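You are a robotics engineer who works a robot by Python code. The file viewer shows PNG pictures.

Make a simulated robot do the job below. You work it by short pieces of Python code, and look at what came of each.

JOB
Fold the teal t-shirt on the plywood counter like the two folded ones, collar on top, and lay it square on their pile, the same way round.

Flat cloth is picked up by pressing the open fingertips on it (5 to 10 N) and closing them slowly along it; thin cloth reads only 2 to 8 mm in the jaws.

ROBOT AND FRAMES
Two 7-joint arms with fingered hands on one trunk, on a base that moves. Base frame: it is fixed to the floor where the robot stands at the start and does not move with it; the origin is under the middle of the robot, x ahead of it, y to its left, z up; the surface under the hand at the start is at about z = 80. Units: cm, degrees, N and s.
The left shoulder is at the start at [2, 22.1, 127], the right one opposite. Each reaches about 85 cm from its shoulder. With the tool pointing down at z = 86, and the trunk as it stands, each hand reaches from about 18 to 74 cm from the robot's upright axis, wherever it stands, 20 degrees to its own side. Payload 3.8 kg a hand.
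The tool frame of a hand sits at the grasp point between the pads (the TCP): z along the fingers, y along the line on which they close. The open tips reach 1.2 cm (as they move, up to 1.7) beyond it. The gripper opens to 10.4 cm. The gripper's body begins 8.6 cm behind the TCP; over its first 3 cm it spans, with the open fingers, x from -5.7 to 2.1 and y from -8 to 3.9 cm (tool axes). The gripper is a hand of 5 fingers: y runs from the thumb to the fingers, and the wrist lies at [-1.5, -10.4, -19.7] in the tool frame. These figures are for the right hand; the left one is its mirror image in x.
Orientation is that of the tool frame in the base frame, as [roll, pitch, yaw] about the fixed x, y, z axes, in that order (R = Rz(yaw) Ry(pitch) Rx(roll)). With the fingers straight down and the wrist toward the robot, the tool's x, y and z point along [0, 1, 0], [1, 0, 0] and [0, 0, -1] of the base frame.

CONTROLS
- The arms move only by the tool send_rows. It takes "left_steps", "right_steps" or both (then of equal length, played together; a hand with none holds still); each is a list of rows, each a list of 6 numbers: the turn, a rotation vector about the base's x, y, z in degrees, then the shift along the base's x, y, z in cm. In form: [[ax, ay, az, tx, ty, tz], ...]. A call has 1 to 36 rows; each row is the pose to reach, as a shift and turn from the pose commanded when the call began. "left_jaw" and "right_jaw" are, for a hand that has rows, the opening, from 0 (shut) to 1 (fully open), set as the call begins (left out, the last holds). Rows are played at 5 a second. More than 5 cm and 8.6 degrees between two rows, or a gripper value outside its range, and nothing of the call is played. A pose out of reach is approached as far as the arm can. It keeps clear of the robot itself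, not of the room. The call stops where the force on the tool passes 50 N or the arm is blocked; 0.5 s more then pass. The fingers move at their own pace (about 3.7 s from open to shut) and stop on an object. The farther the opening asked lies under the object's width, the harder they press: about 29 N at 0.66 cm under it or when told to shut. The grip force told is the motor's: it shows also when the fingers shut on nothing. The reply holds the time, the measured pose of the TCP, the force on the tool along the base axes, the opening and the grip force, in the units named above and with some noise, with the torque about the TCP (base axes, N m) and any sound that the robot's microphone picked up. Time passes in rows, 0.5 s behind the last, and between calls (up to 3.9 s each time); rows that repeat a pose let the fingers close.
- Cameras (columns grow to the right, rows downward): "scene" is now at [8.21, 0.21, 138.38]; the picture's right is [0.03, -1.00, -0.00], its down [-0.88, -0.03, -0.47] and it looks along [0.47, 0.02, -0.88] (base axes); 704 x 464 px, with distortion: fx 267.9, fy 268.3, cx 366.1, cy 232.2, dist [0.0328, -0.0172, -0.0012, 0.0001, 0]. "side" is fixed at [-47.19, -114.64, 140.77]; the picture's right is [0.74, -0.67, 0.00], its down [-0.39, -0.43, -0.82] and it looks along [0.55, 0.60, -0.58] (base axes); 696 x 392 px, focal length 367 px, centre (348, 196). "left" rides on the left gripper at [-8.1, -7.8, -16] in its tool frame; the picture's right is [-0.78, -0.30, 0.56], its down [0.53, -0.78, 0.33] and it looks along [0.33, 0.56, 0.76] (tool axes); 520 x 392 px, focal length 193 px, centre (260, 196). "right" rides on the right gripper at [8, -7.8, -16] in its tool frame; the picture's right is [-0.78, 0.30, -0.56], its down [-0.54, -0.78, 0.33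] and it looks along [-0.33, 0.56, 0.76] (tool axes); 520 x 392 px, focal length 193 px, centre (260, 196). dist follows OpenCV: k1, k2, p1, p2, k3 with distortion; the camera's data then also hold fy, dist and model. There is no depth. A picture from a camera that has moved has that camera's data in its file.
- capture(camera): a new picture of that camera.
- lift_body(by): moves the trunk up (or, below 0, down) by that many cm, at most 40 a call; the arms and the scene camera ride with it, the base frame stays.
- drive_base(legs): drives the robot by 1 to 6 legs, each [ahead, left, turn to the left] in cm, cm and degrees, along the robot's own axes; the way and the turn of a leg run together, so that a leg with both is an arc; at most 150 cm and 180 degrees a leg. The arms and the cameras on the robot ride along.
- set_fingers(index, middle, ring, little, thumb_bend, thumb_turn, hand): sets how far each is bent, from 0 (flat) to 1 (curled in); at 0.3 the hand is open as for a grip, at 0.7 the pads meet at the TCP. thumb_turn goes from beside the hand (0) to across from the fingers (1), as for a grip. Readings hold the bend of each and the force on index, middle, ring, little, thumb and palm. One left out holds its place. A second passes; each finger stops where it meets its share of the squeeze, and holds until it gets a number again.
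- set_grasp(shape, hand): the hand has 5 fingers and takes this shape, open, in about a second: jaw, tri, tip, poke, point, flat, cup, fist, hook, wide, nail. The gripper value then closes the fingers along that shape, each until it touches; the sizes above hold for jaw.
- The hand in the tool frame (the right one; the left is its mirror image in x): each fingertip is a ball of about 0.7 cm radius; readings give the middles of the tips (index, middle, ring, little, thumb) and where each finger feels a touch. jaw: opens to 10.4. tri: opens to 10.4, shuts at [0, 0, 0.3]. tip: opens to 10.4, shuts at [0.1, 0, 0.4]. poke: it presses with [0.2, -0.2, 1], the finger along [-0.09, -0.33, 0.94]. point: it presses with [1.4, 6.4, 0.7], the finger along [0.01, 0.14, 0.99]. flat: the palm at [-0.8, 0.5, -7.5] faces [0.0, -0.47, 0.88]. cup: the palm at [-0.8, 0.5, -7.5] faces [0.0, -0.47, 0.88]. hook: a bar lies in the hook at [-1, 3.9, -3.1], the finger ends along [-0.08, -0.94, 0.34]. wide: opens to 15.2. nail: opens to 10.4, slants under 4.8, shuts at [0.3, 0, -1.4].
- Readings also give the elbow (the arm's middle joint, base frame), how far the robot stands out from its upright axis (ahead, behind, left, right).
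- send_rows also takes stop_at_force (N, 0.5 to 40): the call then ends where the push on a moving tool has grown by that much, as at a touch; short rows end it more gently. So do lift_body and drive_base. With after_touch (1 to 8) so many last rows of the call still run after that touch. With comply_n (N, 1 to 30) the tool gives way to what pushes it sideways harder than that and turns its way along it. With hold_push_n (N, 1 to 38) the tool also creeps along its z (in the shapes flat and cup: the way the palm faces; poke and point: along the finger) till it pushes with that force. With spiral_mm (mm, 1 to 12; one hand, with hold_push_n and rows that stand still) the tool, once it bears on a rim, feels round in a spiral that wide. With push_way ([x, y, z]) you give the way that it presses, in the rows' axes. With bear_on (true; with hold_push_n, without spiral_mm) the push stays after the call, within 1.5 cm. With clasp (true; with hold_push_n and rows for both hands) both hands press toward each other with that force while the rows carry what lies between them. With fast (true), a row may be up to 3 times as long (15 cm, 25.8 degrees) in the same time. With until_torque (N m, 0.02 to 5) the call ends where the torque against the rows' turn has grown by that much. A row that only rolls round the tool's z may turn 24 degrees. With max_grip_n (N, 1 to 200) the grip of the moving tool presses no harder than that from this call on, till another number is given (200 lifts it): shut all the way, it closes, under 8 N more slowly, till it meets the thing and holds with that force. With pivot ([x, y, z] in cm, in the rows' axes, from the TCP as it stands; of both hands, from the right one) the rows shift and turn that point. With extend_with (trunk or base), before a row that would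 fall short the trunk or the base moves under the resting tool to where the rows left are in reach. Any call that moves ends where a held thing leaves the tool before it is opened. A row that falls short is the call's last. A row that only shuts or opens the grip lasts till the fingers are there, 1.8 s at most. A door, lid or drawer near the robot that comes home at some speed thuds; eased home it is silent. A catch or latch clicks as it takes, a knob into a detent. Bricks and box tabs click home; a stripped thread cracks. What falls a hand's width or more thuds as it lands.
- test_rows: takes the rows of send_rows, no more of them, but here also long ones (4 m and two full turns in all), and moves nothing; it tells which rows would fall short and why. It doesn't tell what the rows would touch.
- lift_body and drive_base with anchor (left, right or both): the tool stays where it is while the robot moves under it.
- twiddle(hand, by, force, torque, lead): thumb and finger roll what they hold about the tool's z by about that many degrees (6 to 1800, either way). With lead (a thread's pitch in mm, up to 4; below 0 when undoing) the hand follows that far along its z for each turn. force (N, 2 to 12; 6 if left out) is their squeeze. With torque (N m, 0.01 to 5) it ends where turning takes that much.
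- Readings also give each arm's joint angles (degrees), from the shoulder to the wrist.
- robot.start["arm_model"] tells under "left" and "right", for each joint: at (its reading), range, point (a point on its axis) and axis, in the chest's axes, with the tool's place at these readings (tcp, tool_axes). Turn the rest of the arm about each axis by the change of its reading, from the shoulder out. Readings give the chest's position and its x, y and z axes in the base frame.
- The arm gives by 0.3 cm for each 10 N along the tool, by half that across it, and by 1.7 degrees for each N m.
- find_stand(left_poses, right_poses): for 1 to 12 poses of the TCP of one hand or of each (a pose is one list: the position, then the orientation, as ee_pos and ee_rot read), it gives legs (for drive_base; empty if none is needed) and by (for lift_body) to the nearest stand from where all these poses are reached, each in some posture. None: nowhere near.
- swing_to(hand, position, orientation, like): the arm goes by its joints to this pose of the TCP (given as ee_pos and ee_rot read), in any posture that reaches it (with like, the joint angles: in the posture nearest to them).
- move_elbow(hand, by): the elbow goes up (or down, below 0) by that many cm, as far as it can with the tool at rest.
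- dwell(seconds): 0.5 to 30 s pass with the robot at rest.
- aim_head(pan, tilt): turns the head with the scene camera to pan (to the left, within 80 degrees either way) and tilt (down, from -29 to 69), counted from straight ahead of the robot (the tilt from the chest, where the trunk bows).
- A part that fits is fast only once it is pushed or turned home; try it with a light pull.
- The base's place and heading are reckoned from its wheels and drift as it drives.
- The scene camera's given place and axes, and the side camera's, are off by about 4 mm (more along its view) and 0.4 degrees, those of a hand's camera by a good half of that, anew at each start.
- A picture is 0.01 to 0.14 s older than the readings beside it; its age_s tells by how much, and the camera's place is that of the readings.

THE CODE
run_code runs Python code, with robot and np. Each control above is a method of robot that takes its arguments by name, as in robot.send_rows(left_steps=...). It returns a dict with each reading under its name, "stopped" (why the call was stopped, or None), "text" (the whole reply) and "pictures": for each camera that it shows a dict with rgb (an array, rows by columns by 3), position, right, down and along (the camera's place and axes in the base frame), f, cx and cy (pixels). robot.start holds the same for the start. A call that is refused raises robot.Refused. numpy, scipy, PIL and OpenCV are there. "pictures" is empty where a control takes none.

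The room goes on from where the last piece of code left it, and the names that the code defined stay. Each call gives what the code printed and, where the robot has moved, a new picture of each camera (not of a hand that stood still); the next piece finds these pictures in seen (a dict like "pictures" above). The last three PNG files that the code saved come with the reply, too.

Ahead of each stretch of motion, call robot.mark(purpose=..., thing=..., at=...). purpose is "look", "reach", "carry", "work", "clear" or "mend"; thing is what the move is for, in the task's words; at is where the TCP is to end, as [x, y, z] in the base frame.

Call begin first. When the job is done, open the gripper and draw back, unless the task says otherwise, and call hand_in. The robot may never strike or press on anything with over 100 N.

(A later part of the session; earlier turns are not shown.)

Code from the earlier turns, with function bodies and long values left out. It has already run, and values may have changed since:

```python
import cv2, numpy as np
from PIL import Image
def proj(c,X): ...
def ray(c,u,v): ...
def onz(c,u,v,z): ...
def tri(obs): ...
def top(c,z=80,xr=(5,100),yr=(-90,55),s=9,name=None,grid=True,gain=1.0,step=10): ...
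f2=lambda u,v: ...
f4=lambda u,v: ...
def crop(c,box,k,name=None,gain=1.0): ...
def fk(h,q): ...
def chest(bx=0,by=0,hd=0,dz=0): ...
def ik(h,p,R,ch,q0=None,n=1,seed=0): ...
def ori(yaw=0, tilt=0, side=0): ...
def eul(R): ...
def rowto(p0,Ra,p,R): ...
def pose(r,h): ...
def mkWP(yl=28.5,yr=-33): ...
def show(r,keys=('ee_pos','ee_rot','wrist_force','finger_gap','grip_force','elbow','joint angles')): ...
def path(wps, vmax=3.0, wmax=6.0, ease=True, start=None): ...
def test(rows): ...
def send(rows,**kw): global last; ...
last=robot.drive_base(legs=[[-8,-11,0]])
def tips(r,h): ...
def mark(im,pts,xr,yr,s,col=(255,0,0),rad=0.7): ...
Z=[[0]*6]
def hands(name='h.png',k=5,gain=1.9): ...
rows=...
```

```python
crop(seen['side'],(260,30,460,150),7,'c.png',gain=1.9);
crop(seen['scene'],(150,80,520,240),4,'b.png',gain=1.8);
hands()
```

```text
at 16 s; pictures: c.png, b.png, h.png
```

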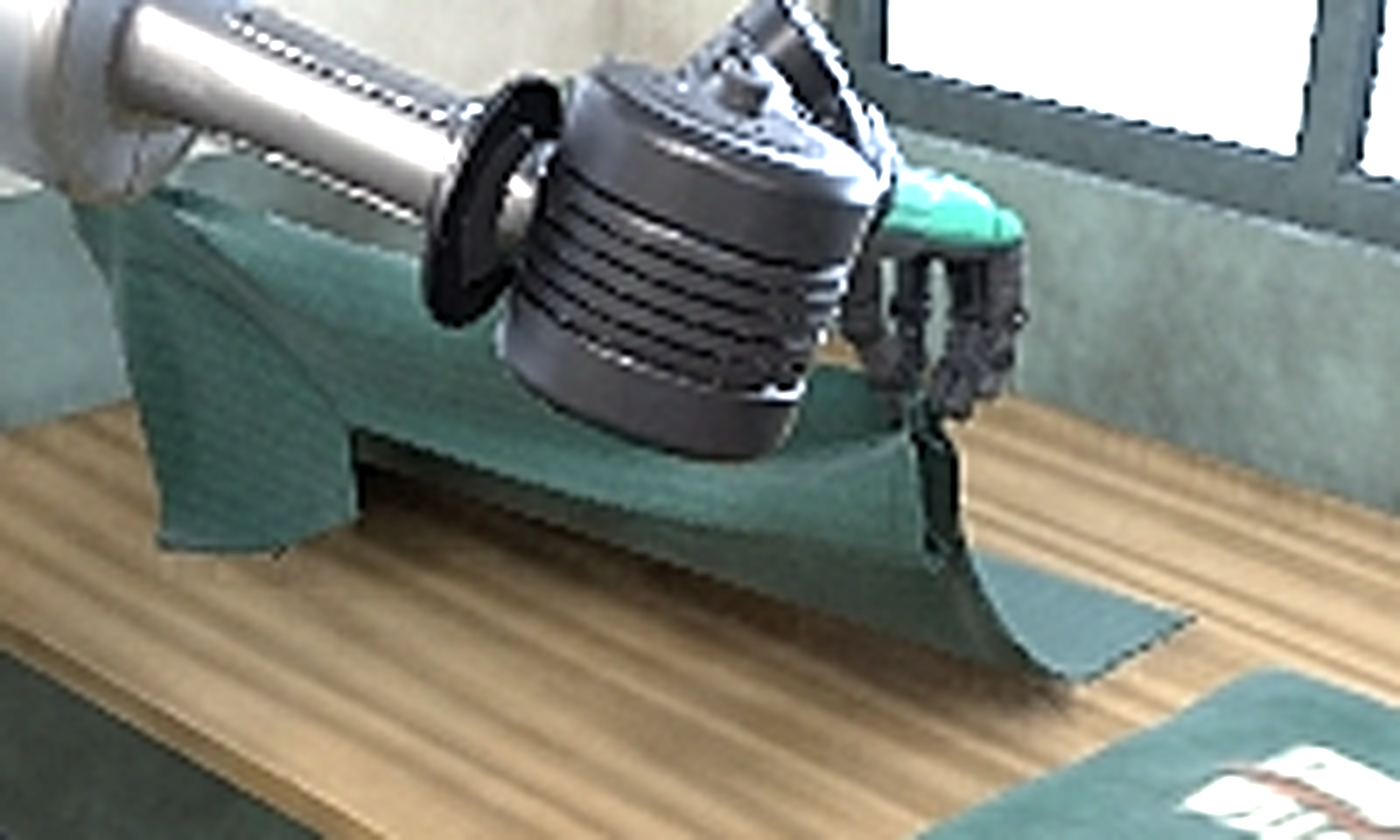

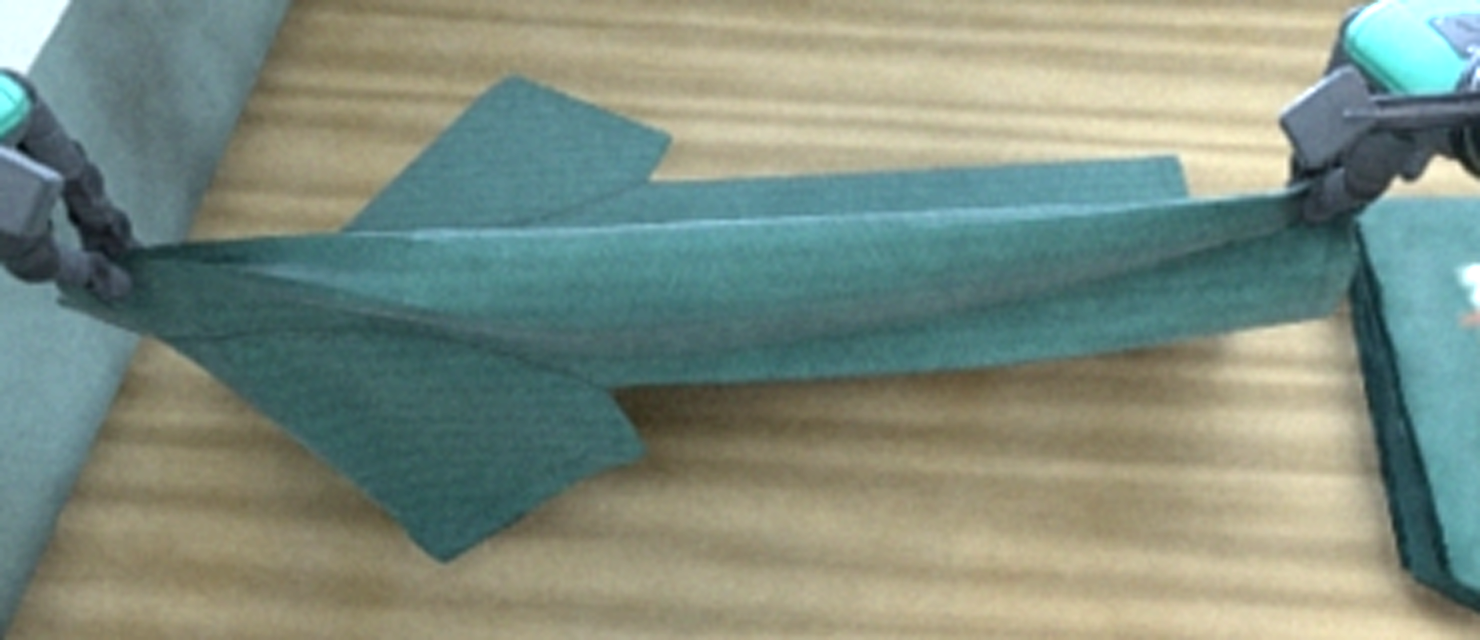

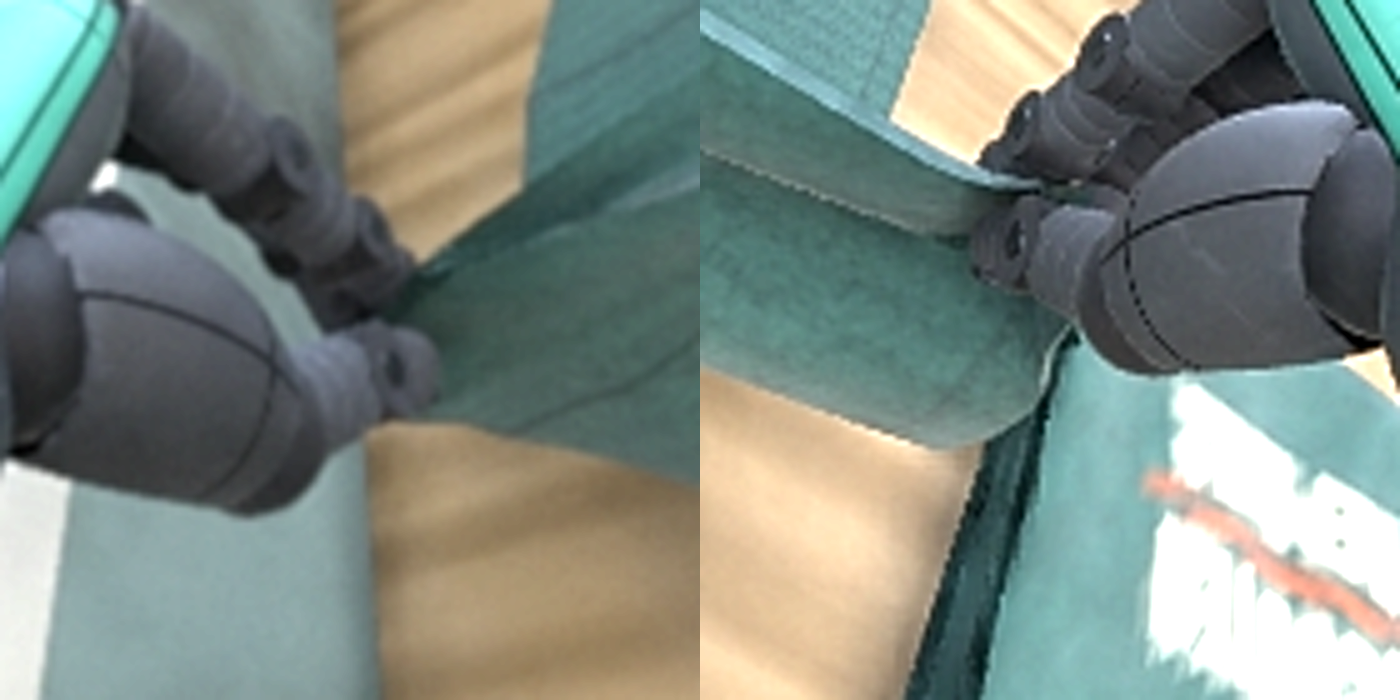

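```python
robot.mark(purpose='work',thing='teal t-shirt',at=[37,27,133])
rows=path({'left':[((39.5,27.1,115),ori(5,32)),((37,27.2,133),ori(5,50))],'right':[((45.5,-33.1,115),ori(5,32)),((42.5,-33.1,133),ori(5,50))]},vmax=2.4)
if test(rows): send(rows)
```

```text
17 rows: every row is in reach
t 20.1 stopped: None | base [-8.18, -11.2, -0.1] out [52.0, 39.0, 49.0, 57.0] chest [-10.09, -11.11, 127.17]
  left {'ee_pos': [37.0, 27.21, 132.96], 'ee_rot': [130.4, 0.0, 95.0], 'wrist_force': [0.1, -0.6, -0.5], 'finger_gap': 0.0, 'grip_force': 29.0, 'elbow': [3.5, 30.41, 107.2], 'joint angles': [21.2, 38.7, 31.3, 136.7, 39.7, -77.2, 11.9]}
  right {'ee_pos': [42.43, -33.05, 133.04], 'ee_rot': [129.8, -0.2, 95.0], 'wrist_force': [0.0, 0.9, -0.5], 'finger_gap': 0.0, 'grip_force': 28.8, 'elbow': [2.69, -61.21, 125.51], 'joint angles': [68.7, 76.5, -43.2, 135.4, 31.0, -58.0, 63.8]}
   ["left joints allow a turn about the tool's z of: [210.0, -130.0]", "right joints allow a turn about the tool's z of: [110.0, -220.0]"]
at 20 s; pictures: scene, right, left, side
```

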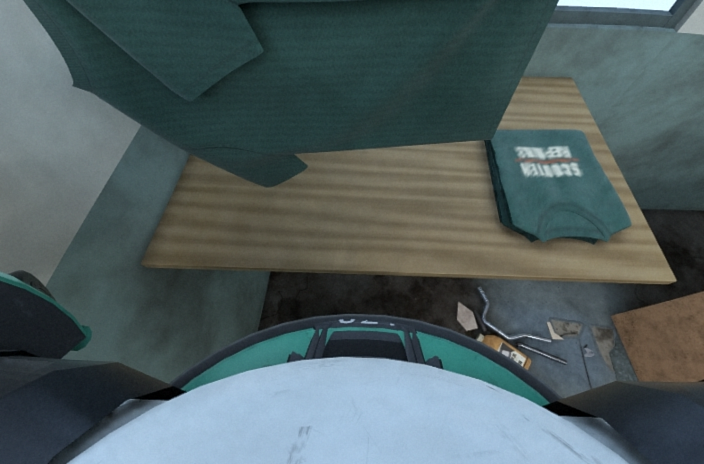

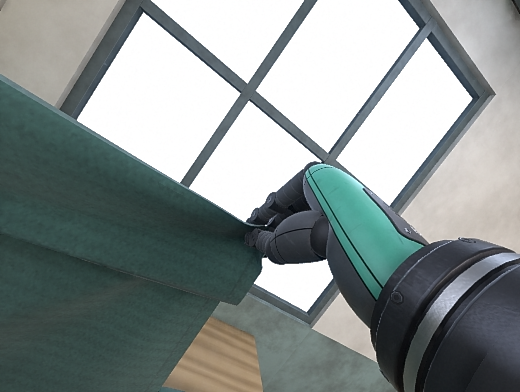

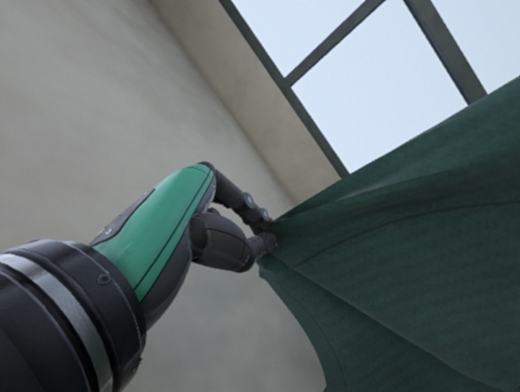

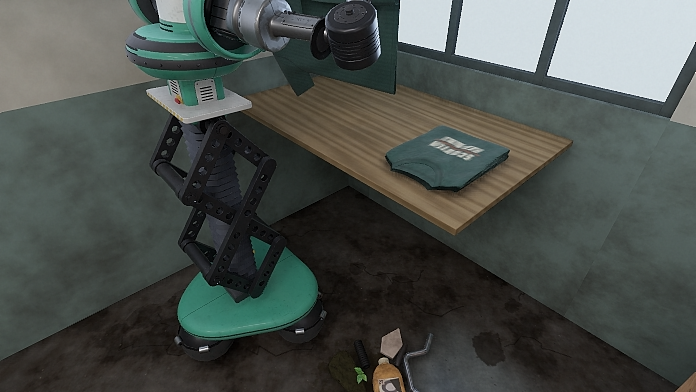

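```python
crop(seen['side'],(250,0,430,120),7,'c.png',gain=1.9);
crop(seen['scene'],(0,0,600,220),2.4,'b.png',gain=1.8);
sc,sd=seen['scene'],seen['side']
print('sleeve tip',tri([(sc,268,186),(sd,297,96)]))
print('sleeve low',tri([(sc,307,167),(sd,314,86)]))
print('hem corner',tri([(sc,493,139),(sd,395,94)]))
```

```text
sleeve tip (array([40.71, 14.81, 84.67]), [0.03, 0.03])
sleeve low (array([41.6 ,  3.81, 91.38]), [0.25, 0.25])
hem corner (array([ 44.97, -36.28,  97.63]), [0.42, 0.42])
at 20 s; pictures: c.png, b.png
```

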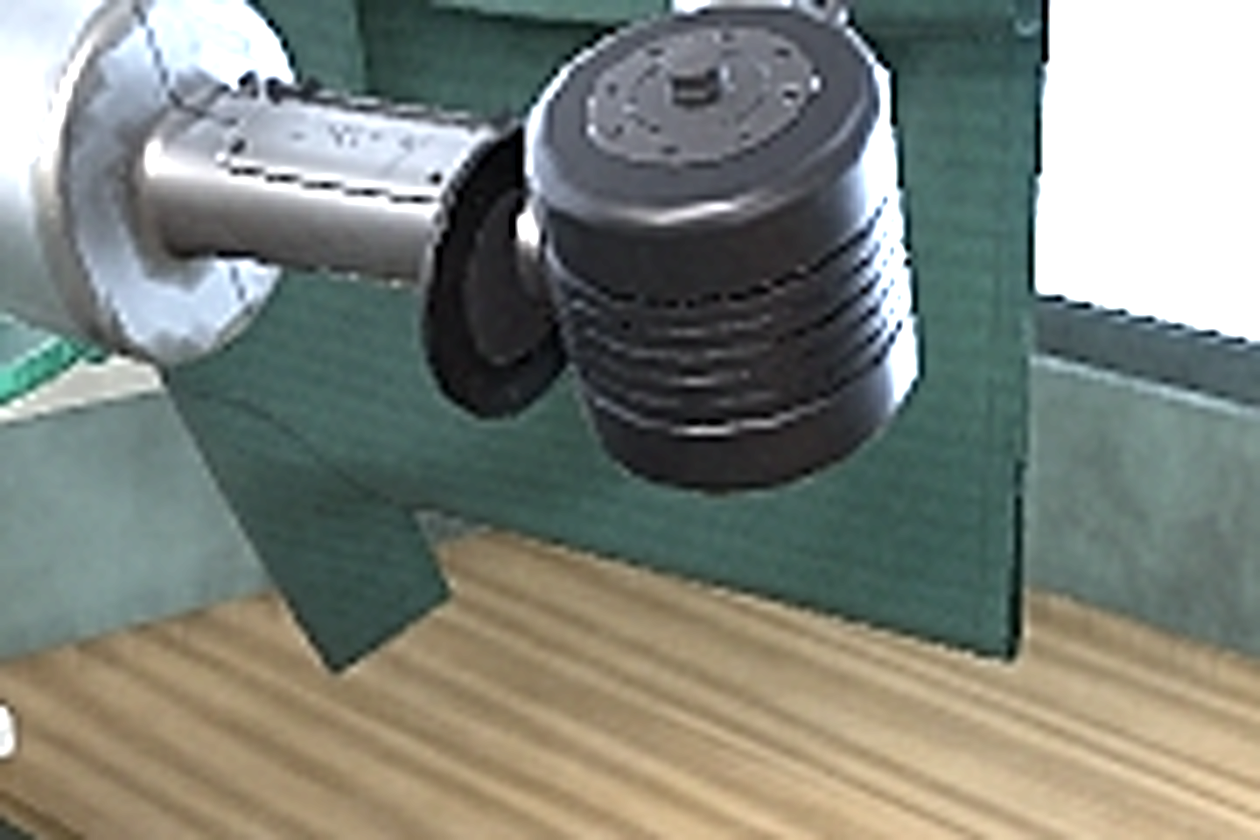

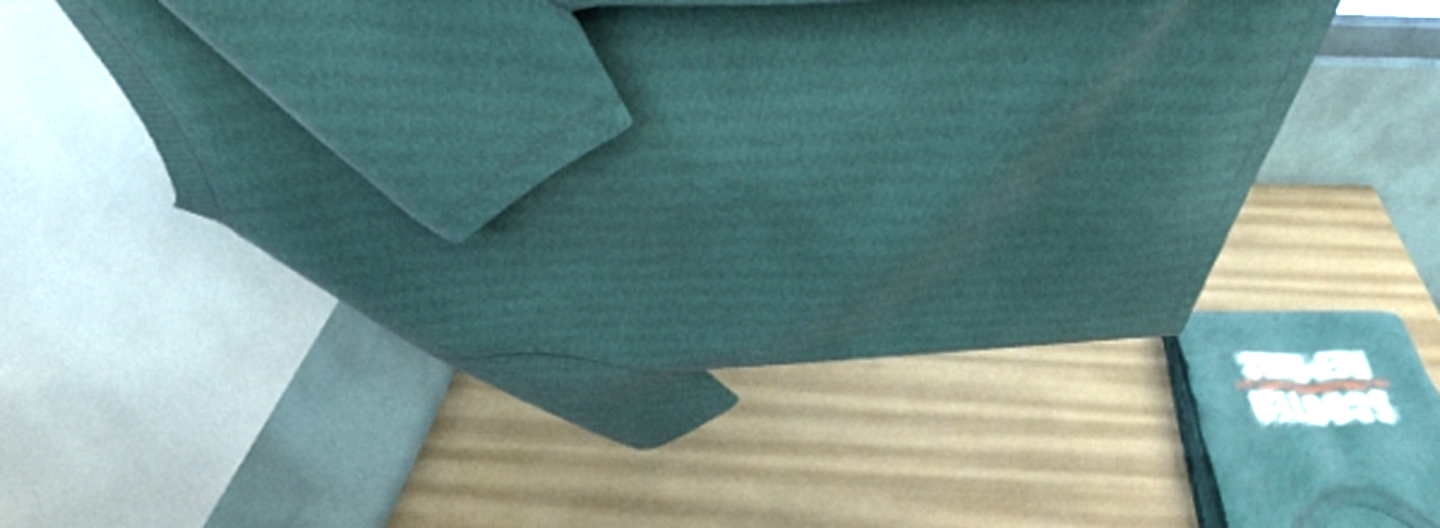

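```python
SEP=60.5
def pair(x,z,tilt,sk=3.0,y0=26.4,x0=38):
    # left TCP on a line along the cloth's normal; the right one SEP along the fold line
    a=np.radians(sk);L=np.array([x,y0+(x-x0)*np.tan(np.radians(3.0)),z]);Rr=L+SEP*np.array([np.sin(a),-np.cos(a),0])
    return (L,ori(sk,tilt)),(Rr,ori(sk,tilt))
def pairs(lst):
    ps=[pair(*w) if not isinstance(w,dict) else pair(**w) for w in lst]
    return {'left':[p[0] for p in ps],'right':[p[1] for p in ps]}
robot.mark(purpose='work',thing='teal t-shirt',at=[68,28,102])
rows=path(pairs([(38,130,48,4.5),(42,126.8,46,4),(53,116.5,40,3),(68,102,30,3)]),vmax=1.9)
if test(rows): send(rows)
```

```text
26 rows: every row is in reach
t 26.4 stopped: None | base [-8.18, -11.2, -0.1] out [82.0, 39.0, 46.0, 38.0] chest [-10.06, -11.09, 127.14]
  left {'ee_pos': [67.98, 27.98, 102.0], 'ee_rot': [149.5, -0.1, 93.1], 'wrist_force': [-0.2, -0.9, -0.4], 'finger_gap': 0.0, 'grip_force': 29.3, 'elbow': [16.58, 21.9, 112.01], 'joint angles': [52.4, 22.8, -8.1, 47.4, 32.6, -31.0, -12.7]}
  right {'ee_pos': [71.17, -32.54, 102.01], 'ee_rot': [149.8, 0.0, 92.9], 'wrist_force': [0.1, 1.1, 0.0], 'finger_gap': 0.0, 'grip_force': 28.8, 'elbow': [20.39, -41.89, 117.99], 'joint angles': [71.0, 22.5, -67.4, 42.4, 30.5, -22.3, 39.6]}
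   ["left joints allow a turn about the tool's z of: [20.0, -70.0]", "right joints allow a turn about the tool's z of: [50.0, 0.0]"]
at 26 s; pictures: scene, right, left, side
```

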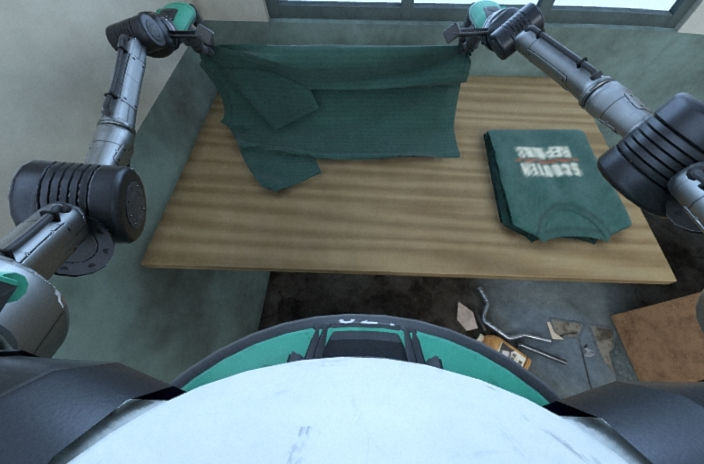

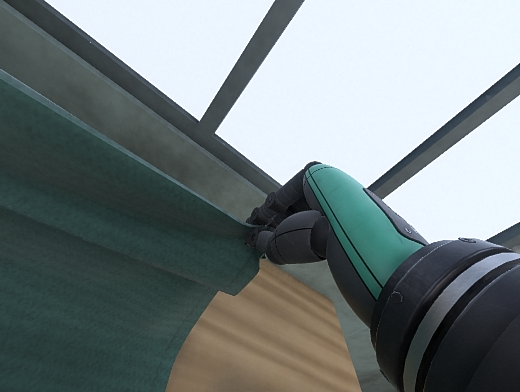

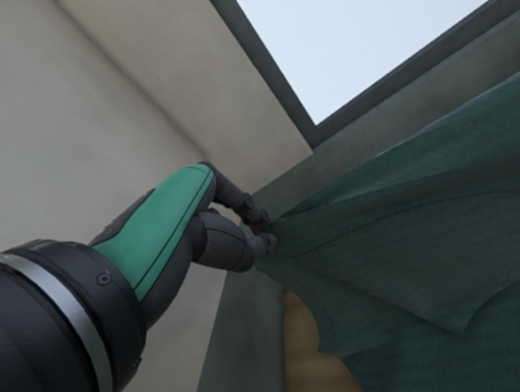

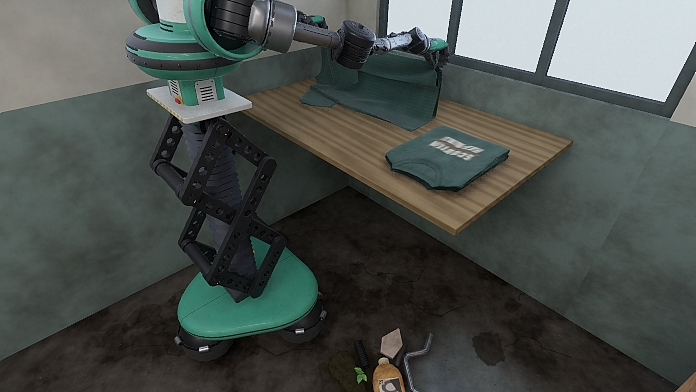

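```python
top(seen['scene'],80.4,xr=(25,95),yr=(-50,45),s=14,name='b.png',gain=1.7,step=5)
crop(seen['side'],(280,20,470,150),7,'c.png',gain=1.9);
crop(seen['scene'],(180,20,500,210),4.4,'a.png',gain=1.9);
sc,sd=seen['scene'],seen['side']
print('N sleeve tip',tri([(sc,276,129),(seen['left'],463,333)]))
```

```text
N sleeve tip (array([64.32, 17.92, 81.53]), [0.22, 0.22])
at 26 s; pictures: b.png, c.png, a.png
```

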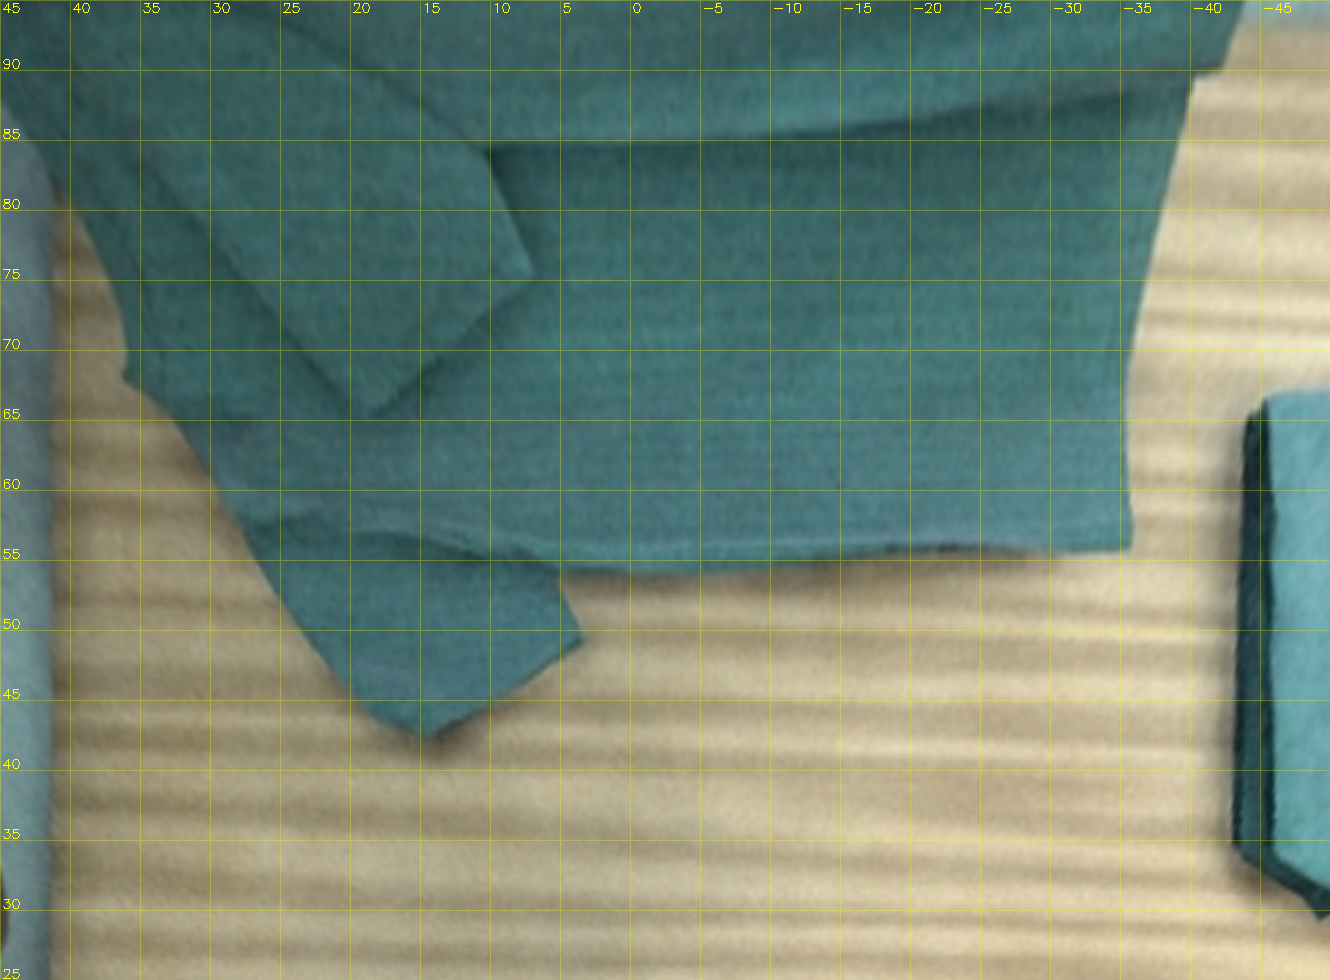

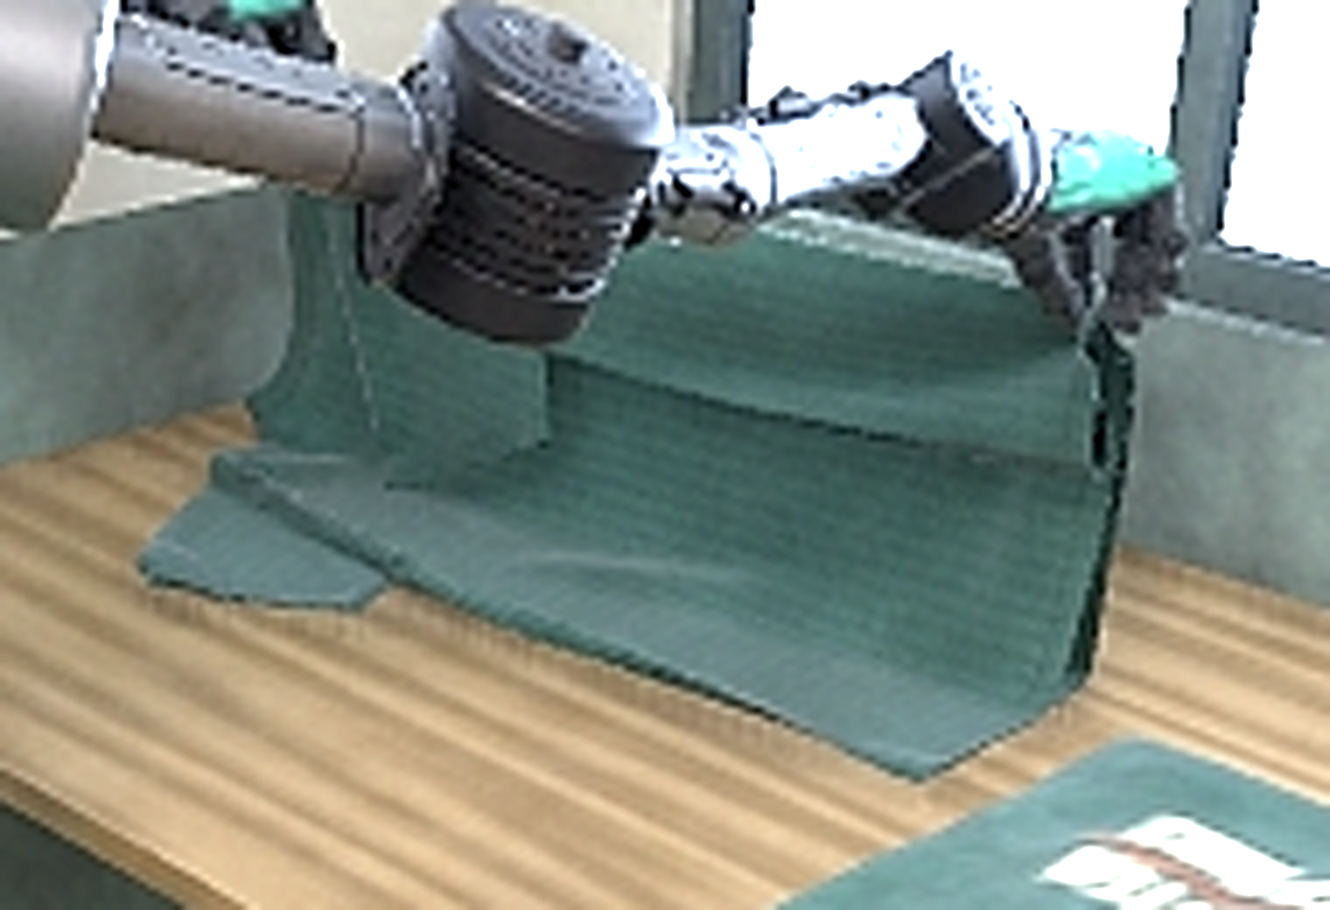

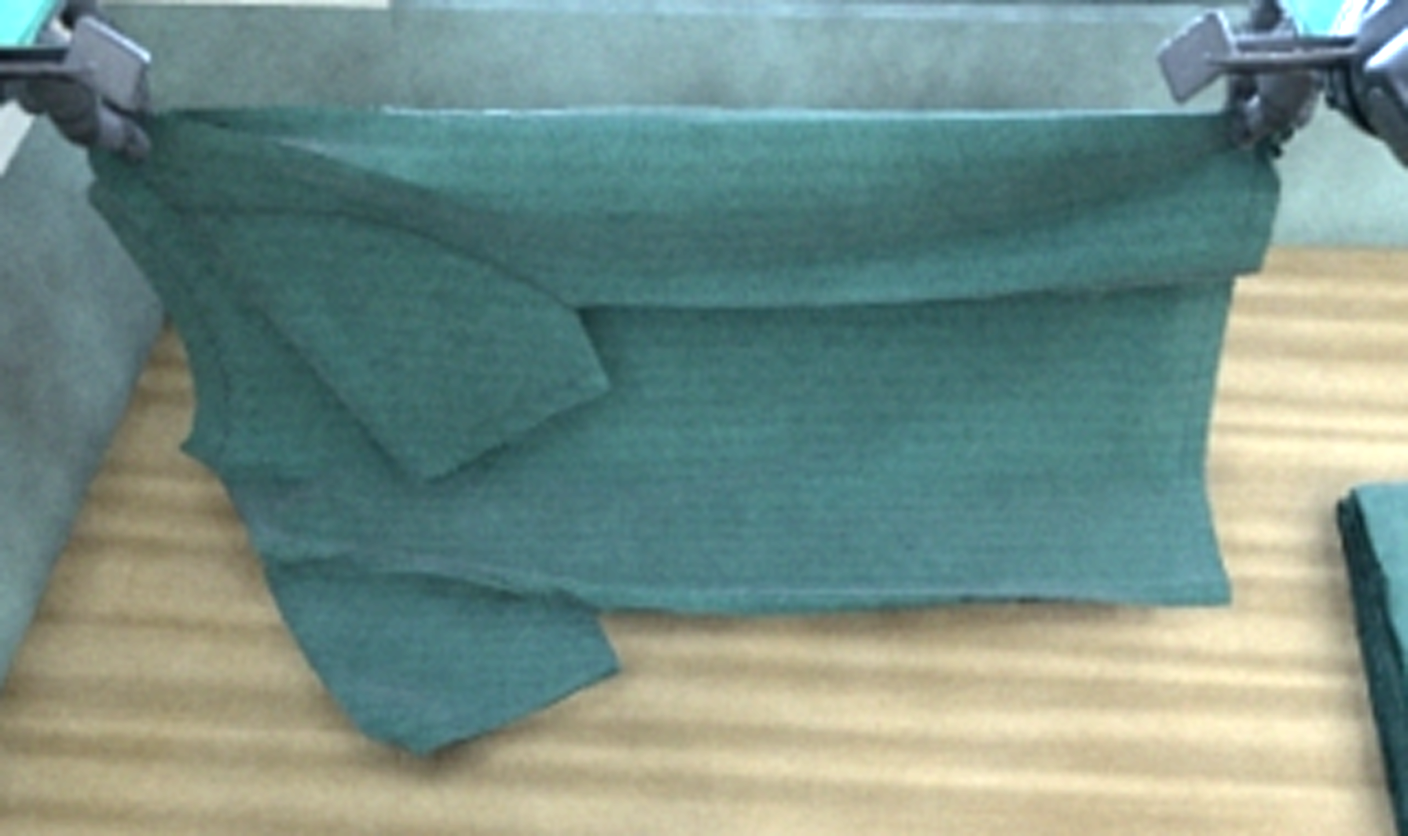

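```python
robot.mark(purpose='work',thing='teal t-shirt',at=[50.5,27,90])
rows=path(pairs([(60,97,36,2.8),(50.5,90,40,2.5)]),vmax=1.7)
if test(rows): send(rows)
```

```text
15 rows: every row is in reach
t 29.8 stopped: None | base [-8.18, -11.2, -0.1] out [63.0, 39.0, 45.0, 48.0] chest [-10.08, -11.09, 127.13]
  left {'ee_pos': [50.48, 27.04, 90.06], 'ee_rot': [140.0, -0.1, 92.4], 'wrist_force': [0.0, -0.7, -0.2], 'finger_gap': 0.0, 'grip_force': 28.8, 'elbow': [-2.89, 24.2, 101.01], 'joint angles': [2.6, 26.6, 3.3, 88.1, 32.0, -13.3, -5.8]}
  right {'ee_pos': [53.14, -33.43, 90.03], 'ee_rot': [140.4, 0.0, 92.7], 'wrist_force': [0.2, 1.0, -0.3], 'finger_gap': 0.0, 'grip_force': 28.9, 'elbow': [4.1, -50.7, 105.8], 'joint angles': [22.7, 40.6, -42.7, 89.9, -34.3, -28.4, 84.0]}
   ["left joints allow a turn about the tool's z of: [20.0, -30.0]", "right joints allow a turn about the tool's z of: [210.0, -310.0]"]
at 30 s; pictures: scene, right, left, side
```

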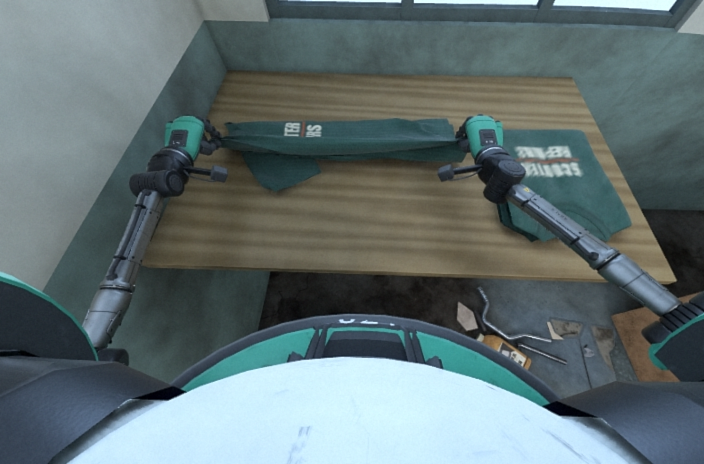

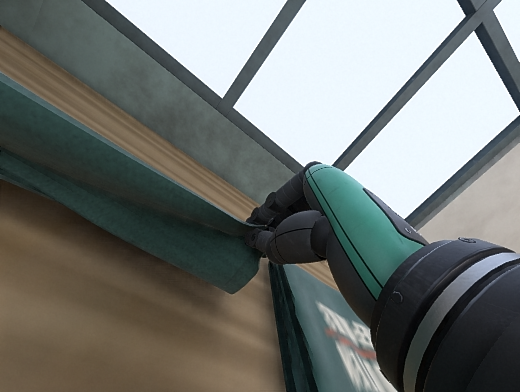

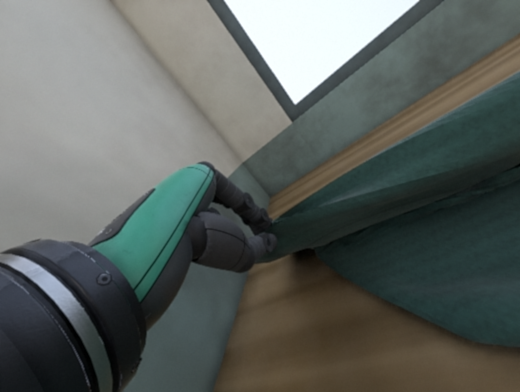

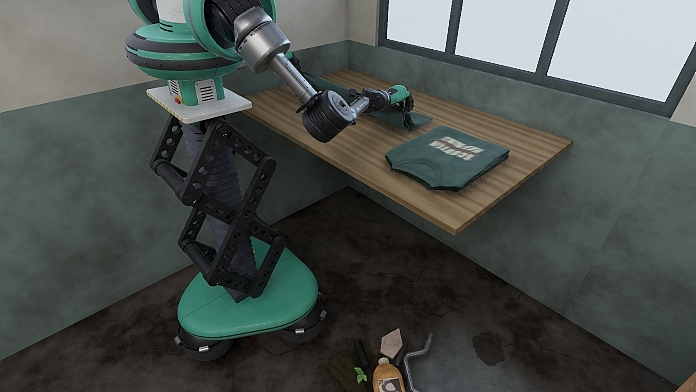

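```python
top(seen['scene'],81,xr=(25,85),yr=(-50,45),s=14,name='b.png',gain=1.7,step=5)
crop(seen['side'],(280,40,470,150),7,'c.png',gain=1.9);
a=crop(seen['left'],(240,100,520,392),2.5,gain=2.4);b=crop(seen['right'],(0,60,300,352),2.5,gain=2.2)
Image.fromarray(np.hstack([a,b])).save('a.png')
```

```text
at 30 s; pictures: b.png, c.png, a.png
```

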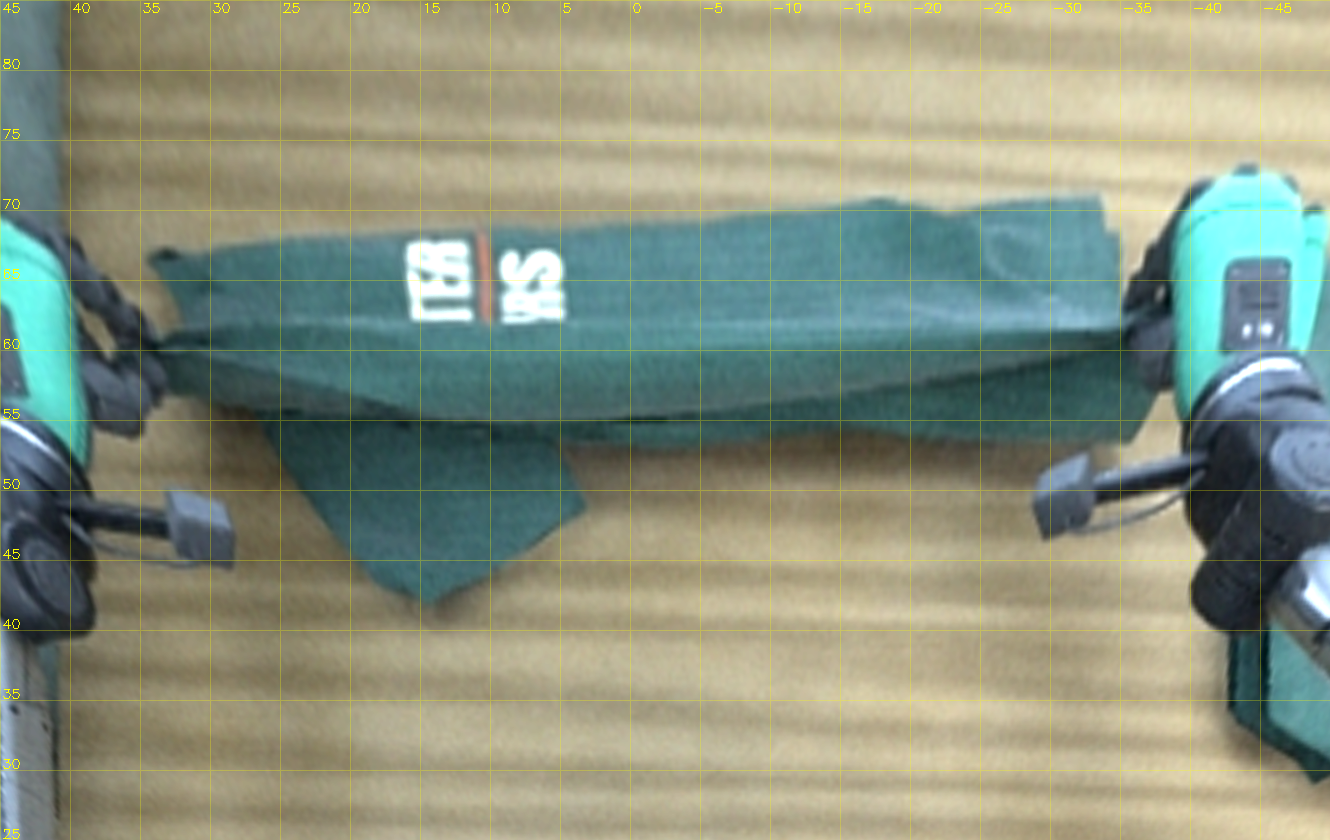

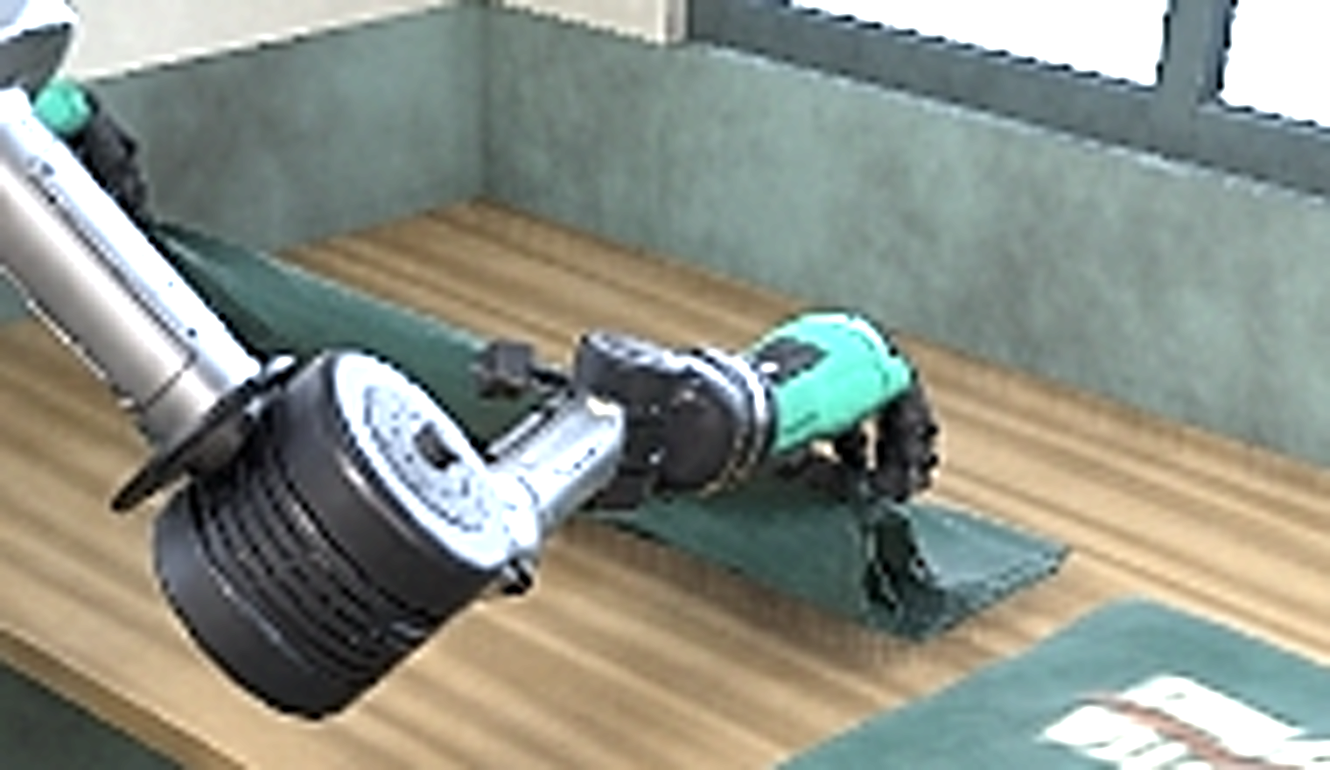

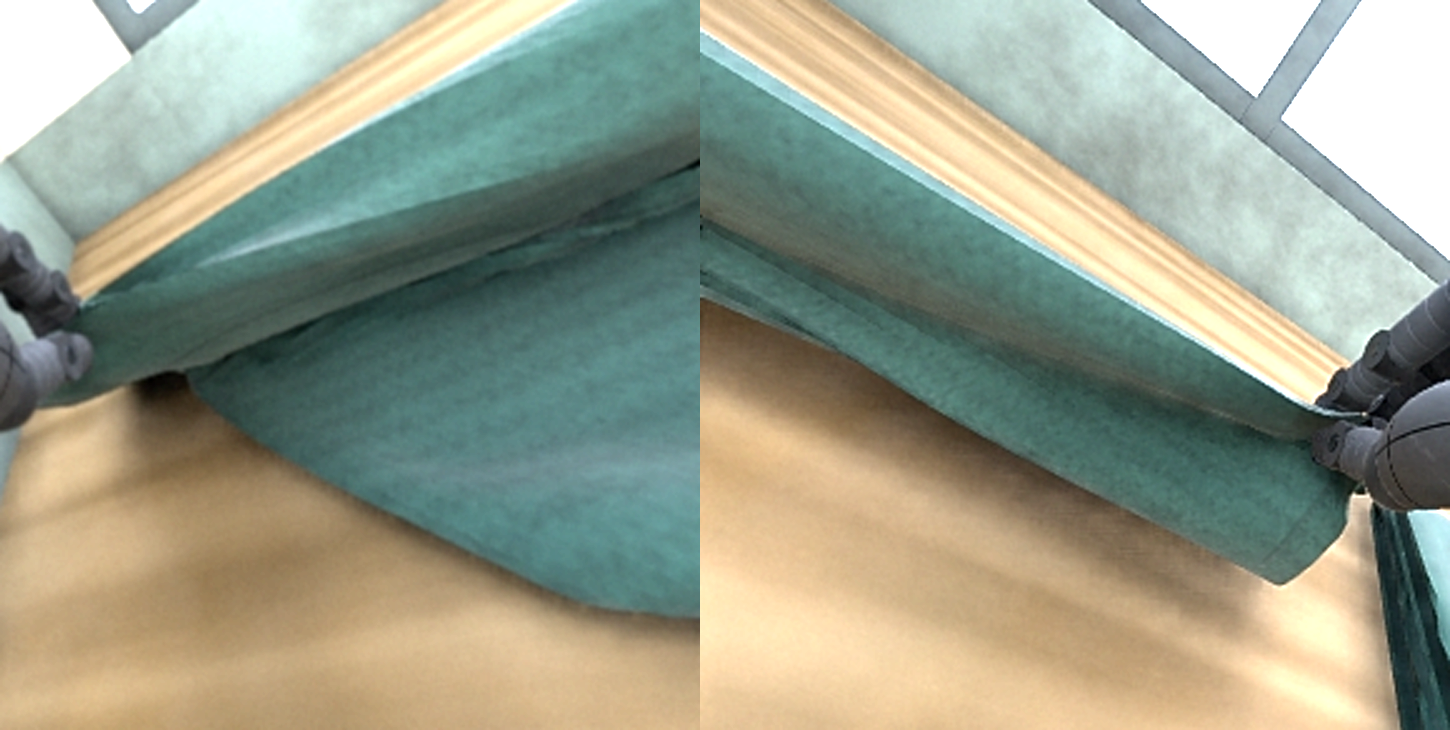

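```python
robot.mark(purpose='work',thing='teal t-shirt',at=[40,26.5,83.2])
rows=path(pairs([(47,87.3,40,2.5),(43,84.8,37,2.5),(40,83.2,32,2.5)]),vmax=1.3)
if test(rows): send(rows)
```

```text
12 rows: every row is in reach
t 32.7 stopped: None | base [-8.18, -11.2, -0.1] out [53.0, 39.0, 44.0, 50.0] chest [-10.09, -11.09, 127.07]
  left {'ee_pos': [40.02, 26.52, 83.16], 'ee_rot': [148.2, -0.1, 92.5], 'wrist_force': [0.1, -0.7, 0.0], 'finger_gap': 0.0, 'grip_force': 28.9, 'elbow': [-11.39, 23.68, 101.12], 'joint angles': [-15.9, 25.0, 8.2, 98.3, 30.9, -14.4, -4.9]}
  right {'ee_pos': [42.68, -33.89, 83.19], 'ee_rot': [147.8, -0.1, 92.4], 'wrist_force': [0.4, 0.9, 0.5], 'finger_gap': 0.0, 'grip_force': 29.2, 'elbow': [-2.31, -53.29, 105.91], 'joint angles': [6.5, 47.1, -41.0, 100.9, -38.2, -32.9, 88.5]}
   ["left joints allow a turn about the tool's z of: [290.0, -20.0]", "right joints allow a turn about the tool's z of: [190.0, -310.0]"]
at 33 s; pictures: scene, right, left, side
```

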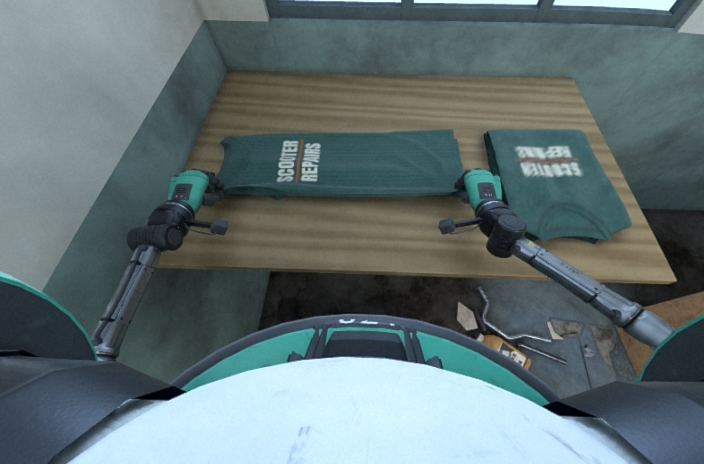

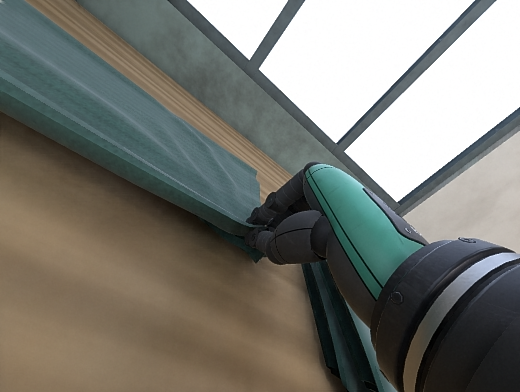

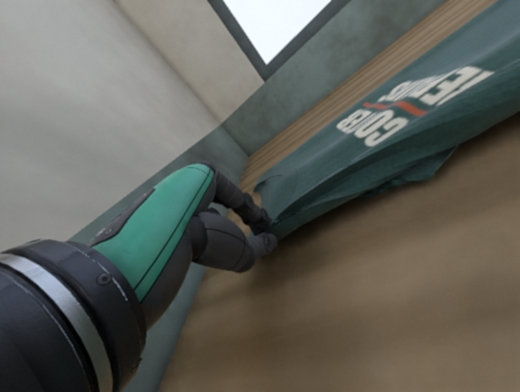

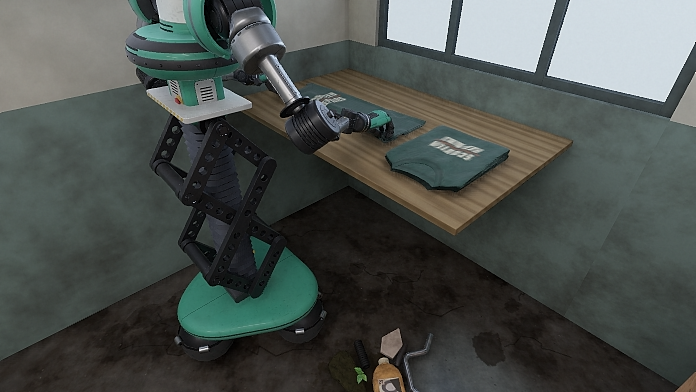

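```python
top(seen['scene'],81,xr=(25,85),yr=(-50,45),s=14,name='b.png',gain=1.7,step=5)
crop(seen['side'],(260,50,450,160),7,'c.png',gain=1.9);
a=crop(seen['left'],(240,100,520,392),2.5,gain=2.4);b=crop(seen['right'],(0,60,300,352),2.5,gain=2.2)
Image.fromarray(np.hstack([a,b])).save('a.png')
```

```text
at 33 s; pictures: b.png, c.png, a.png
```

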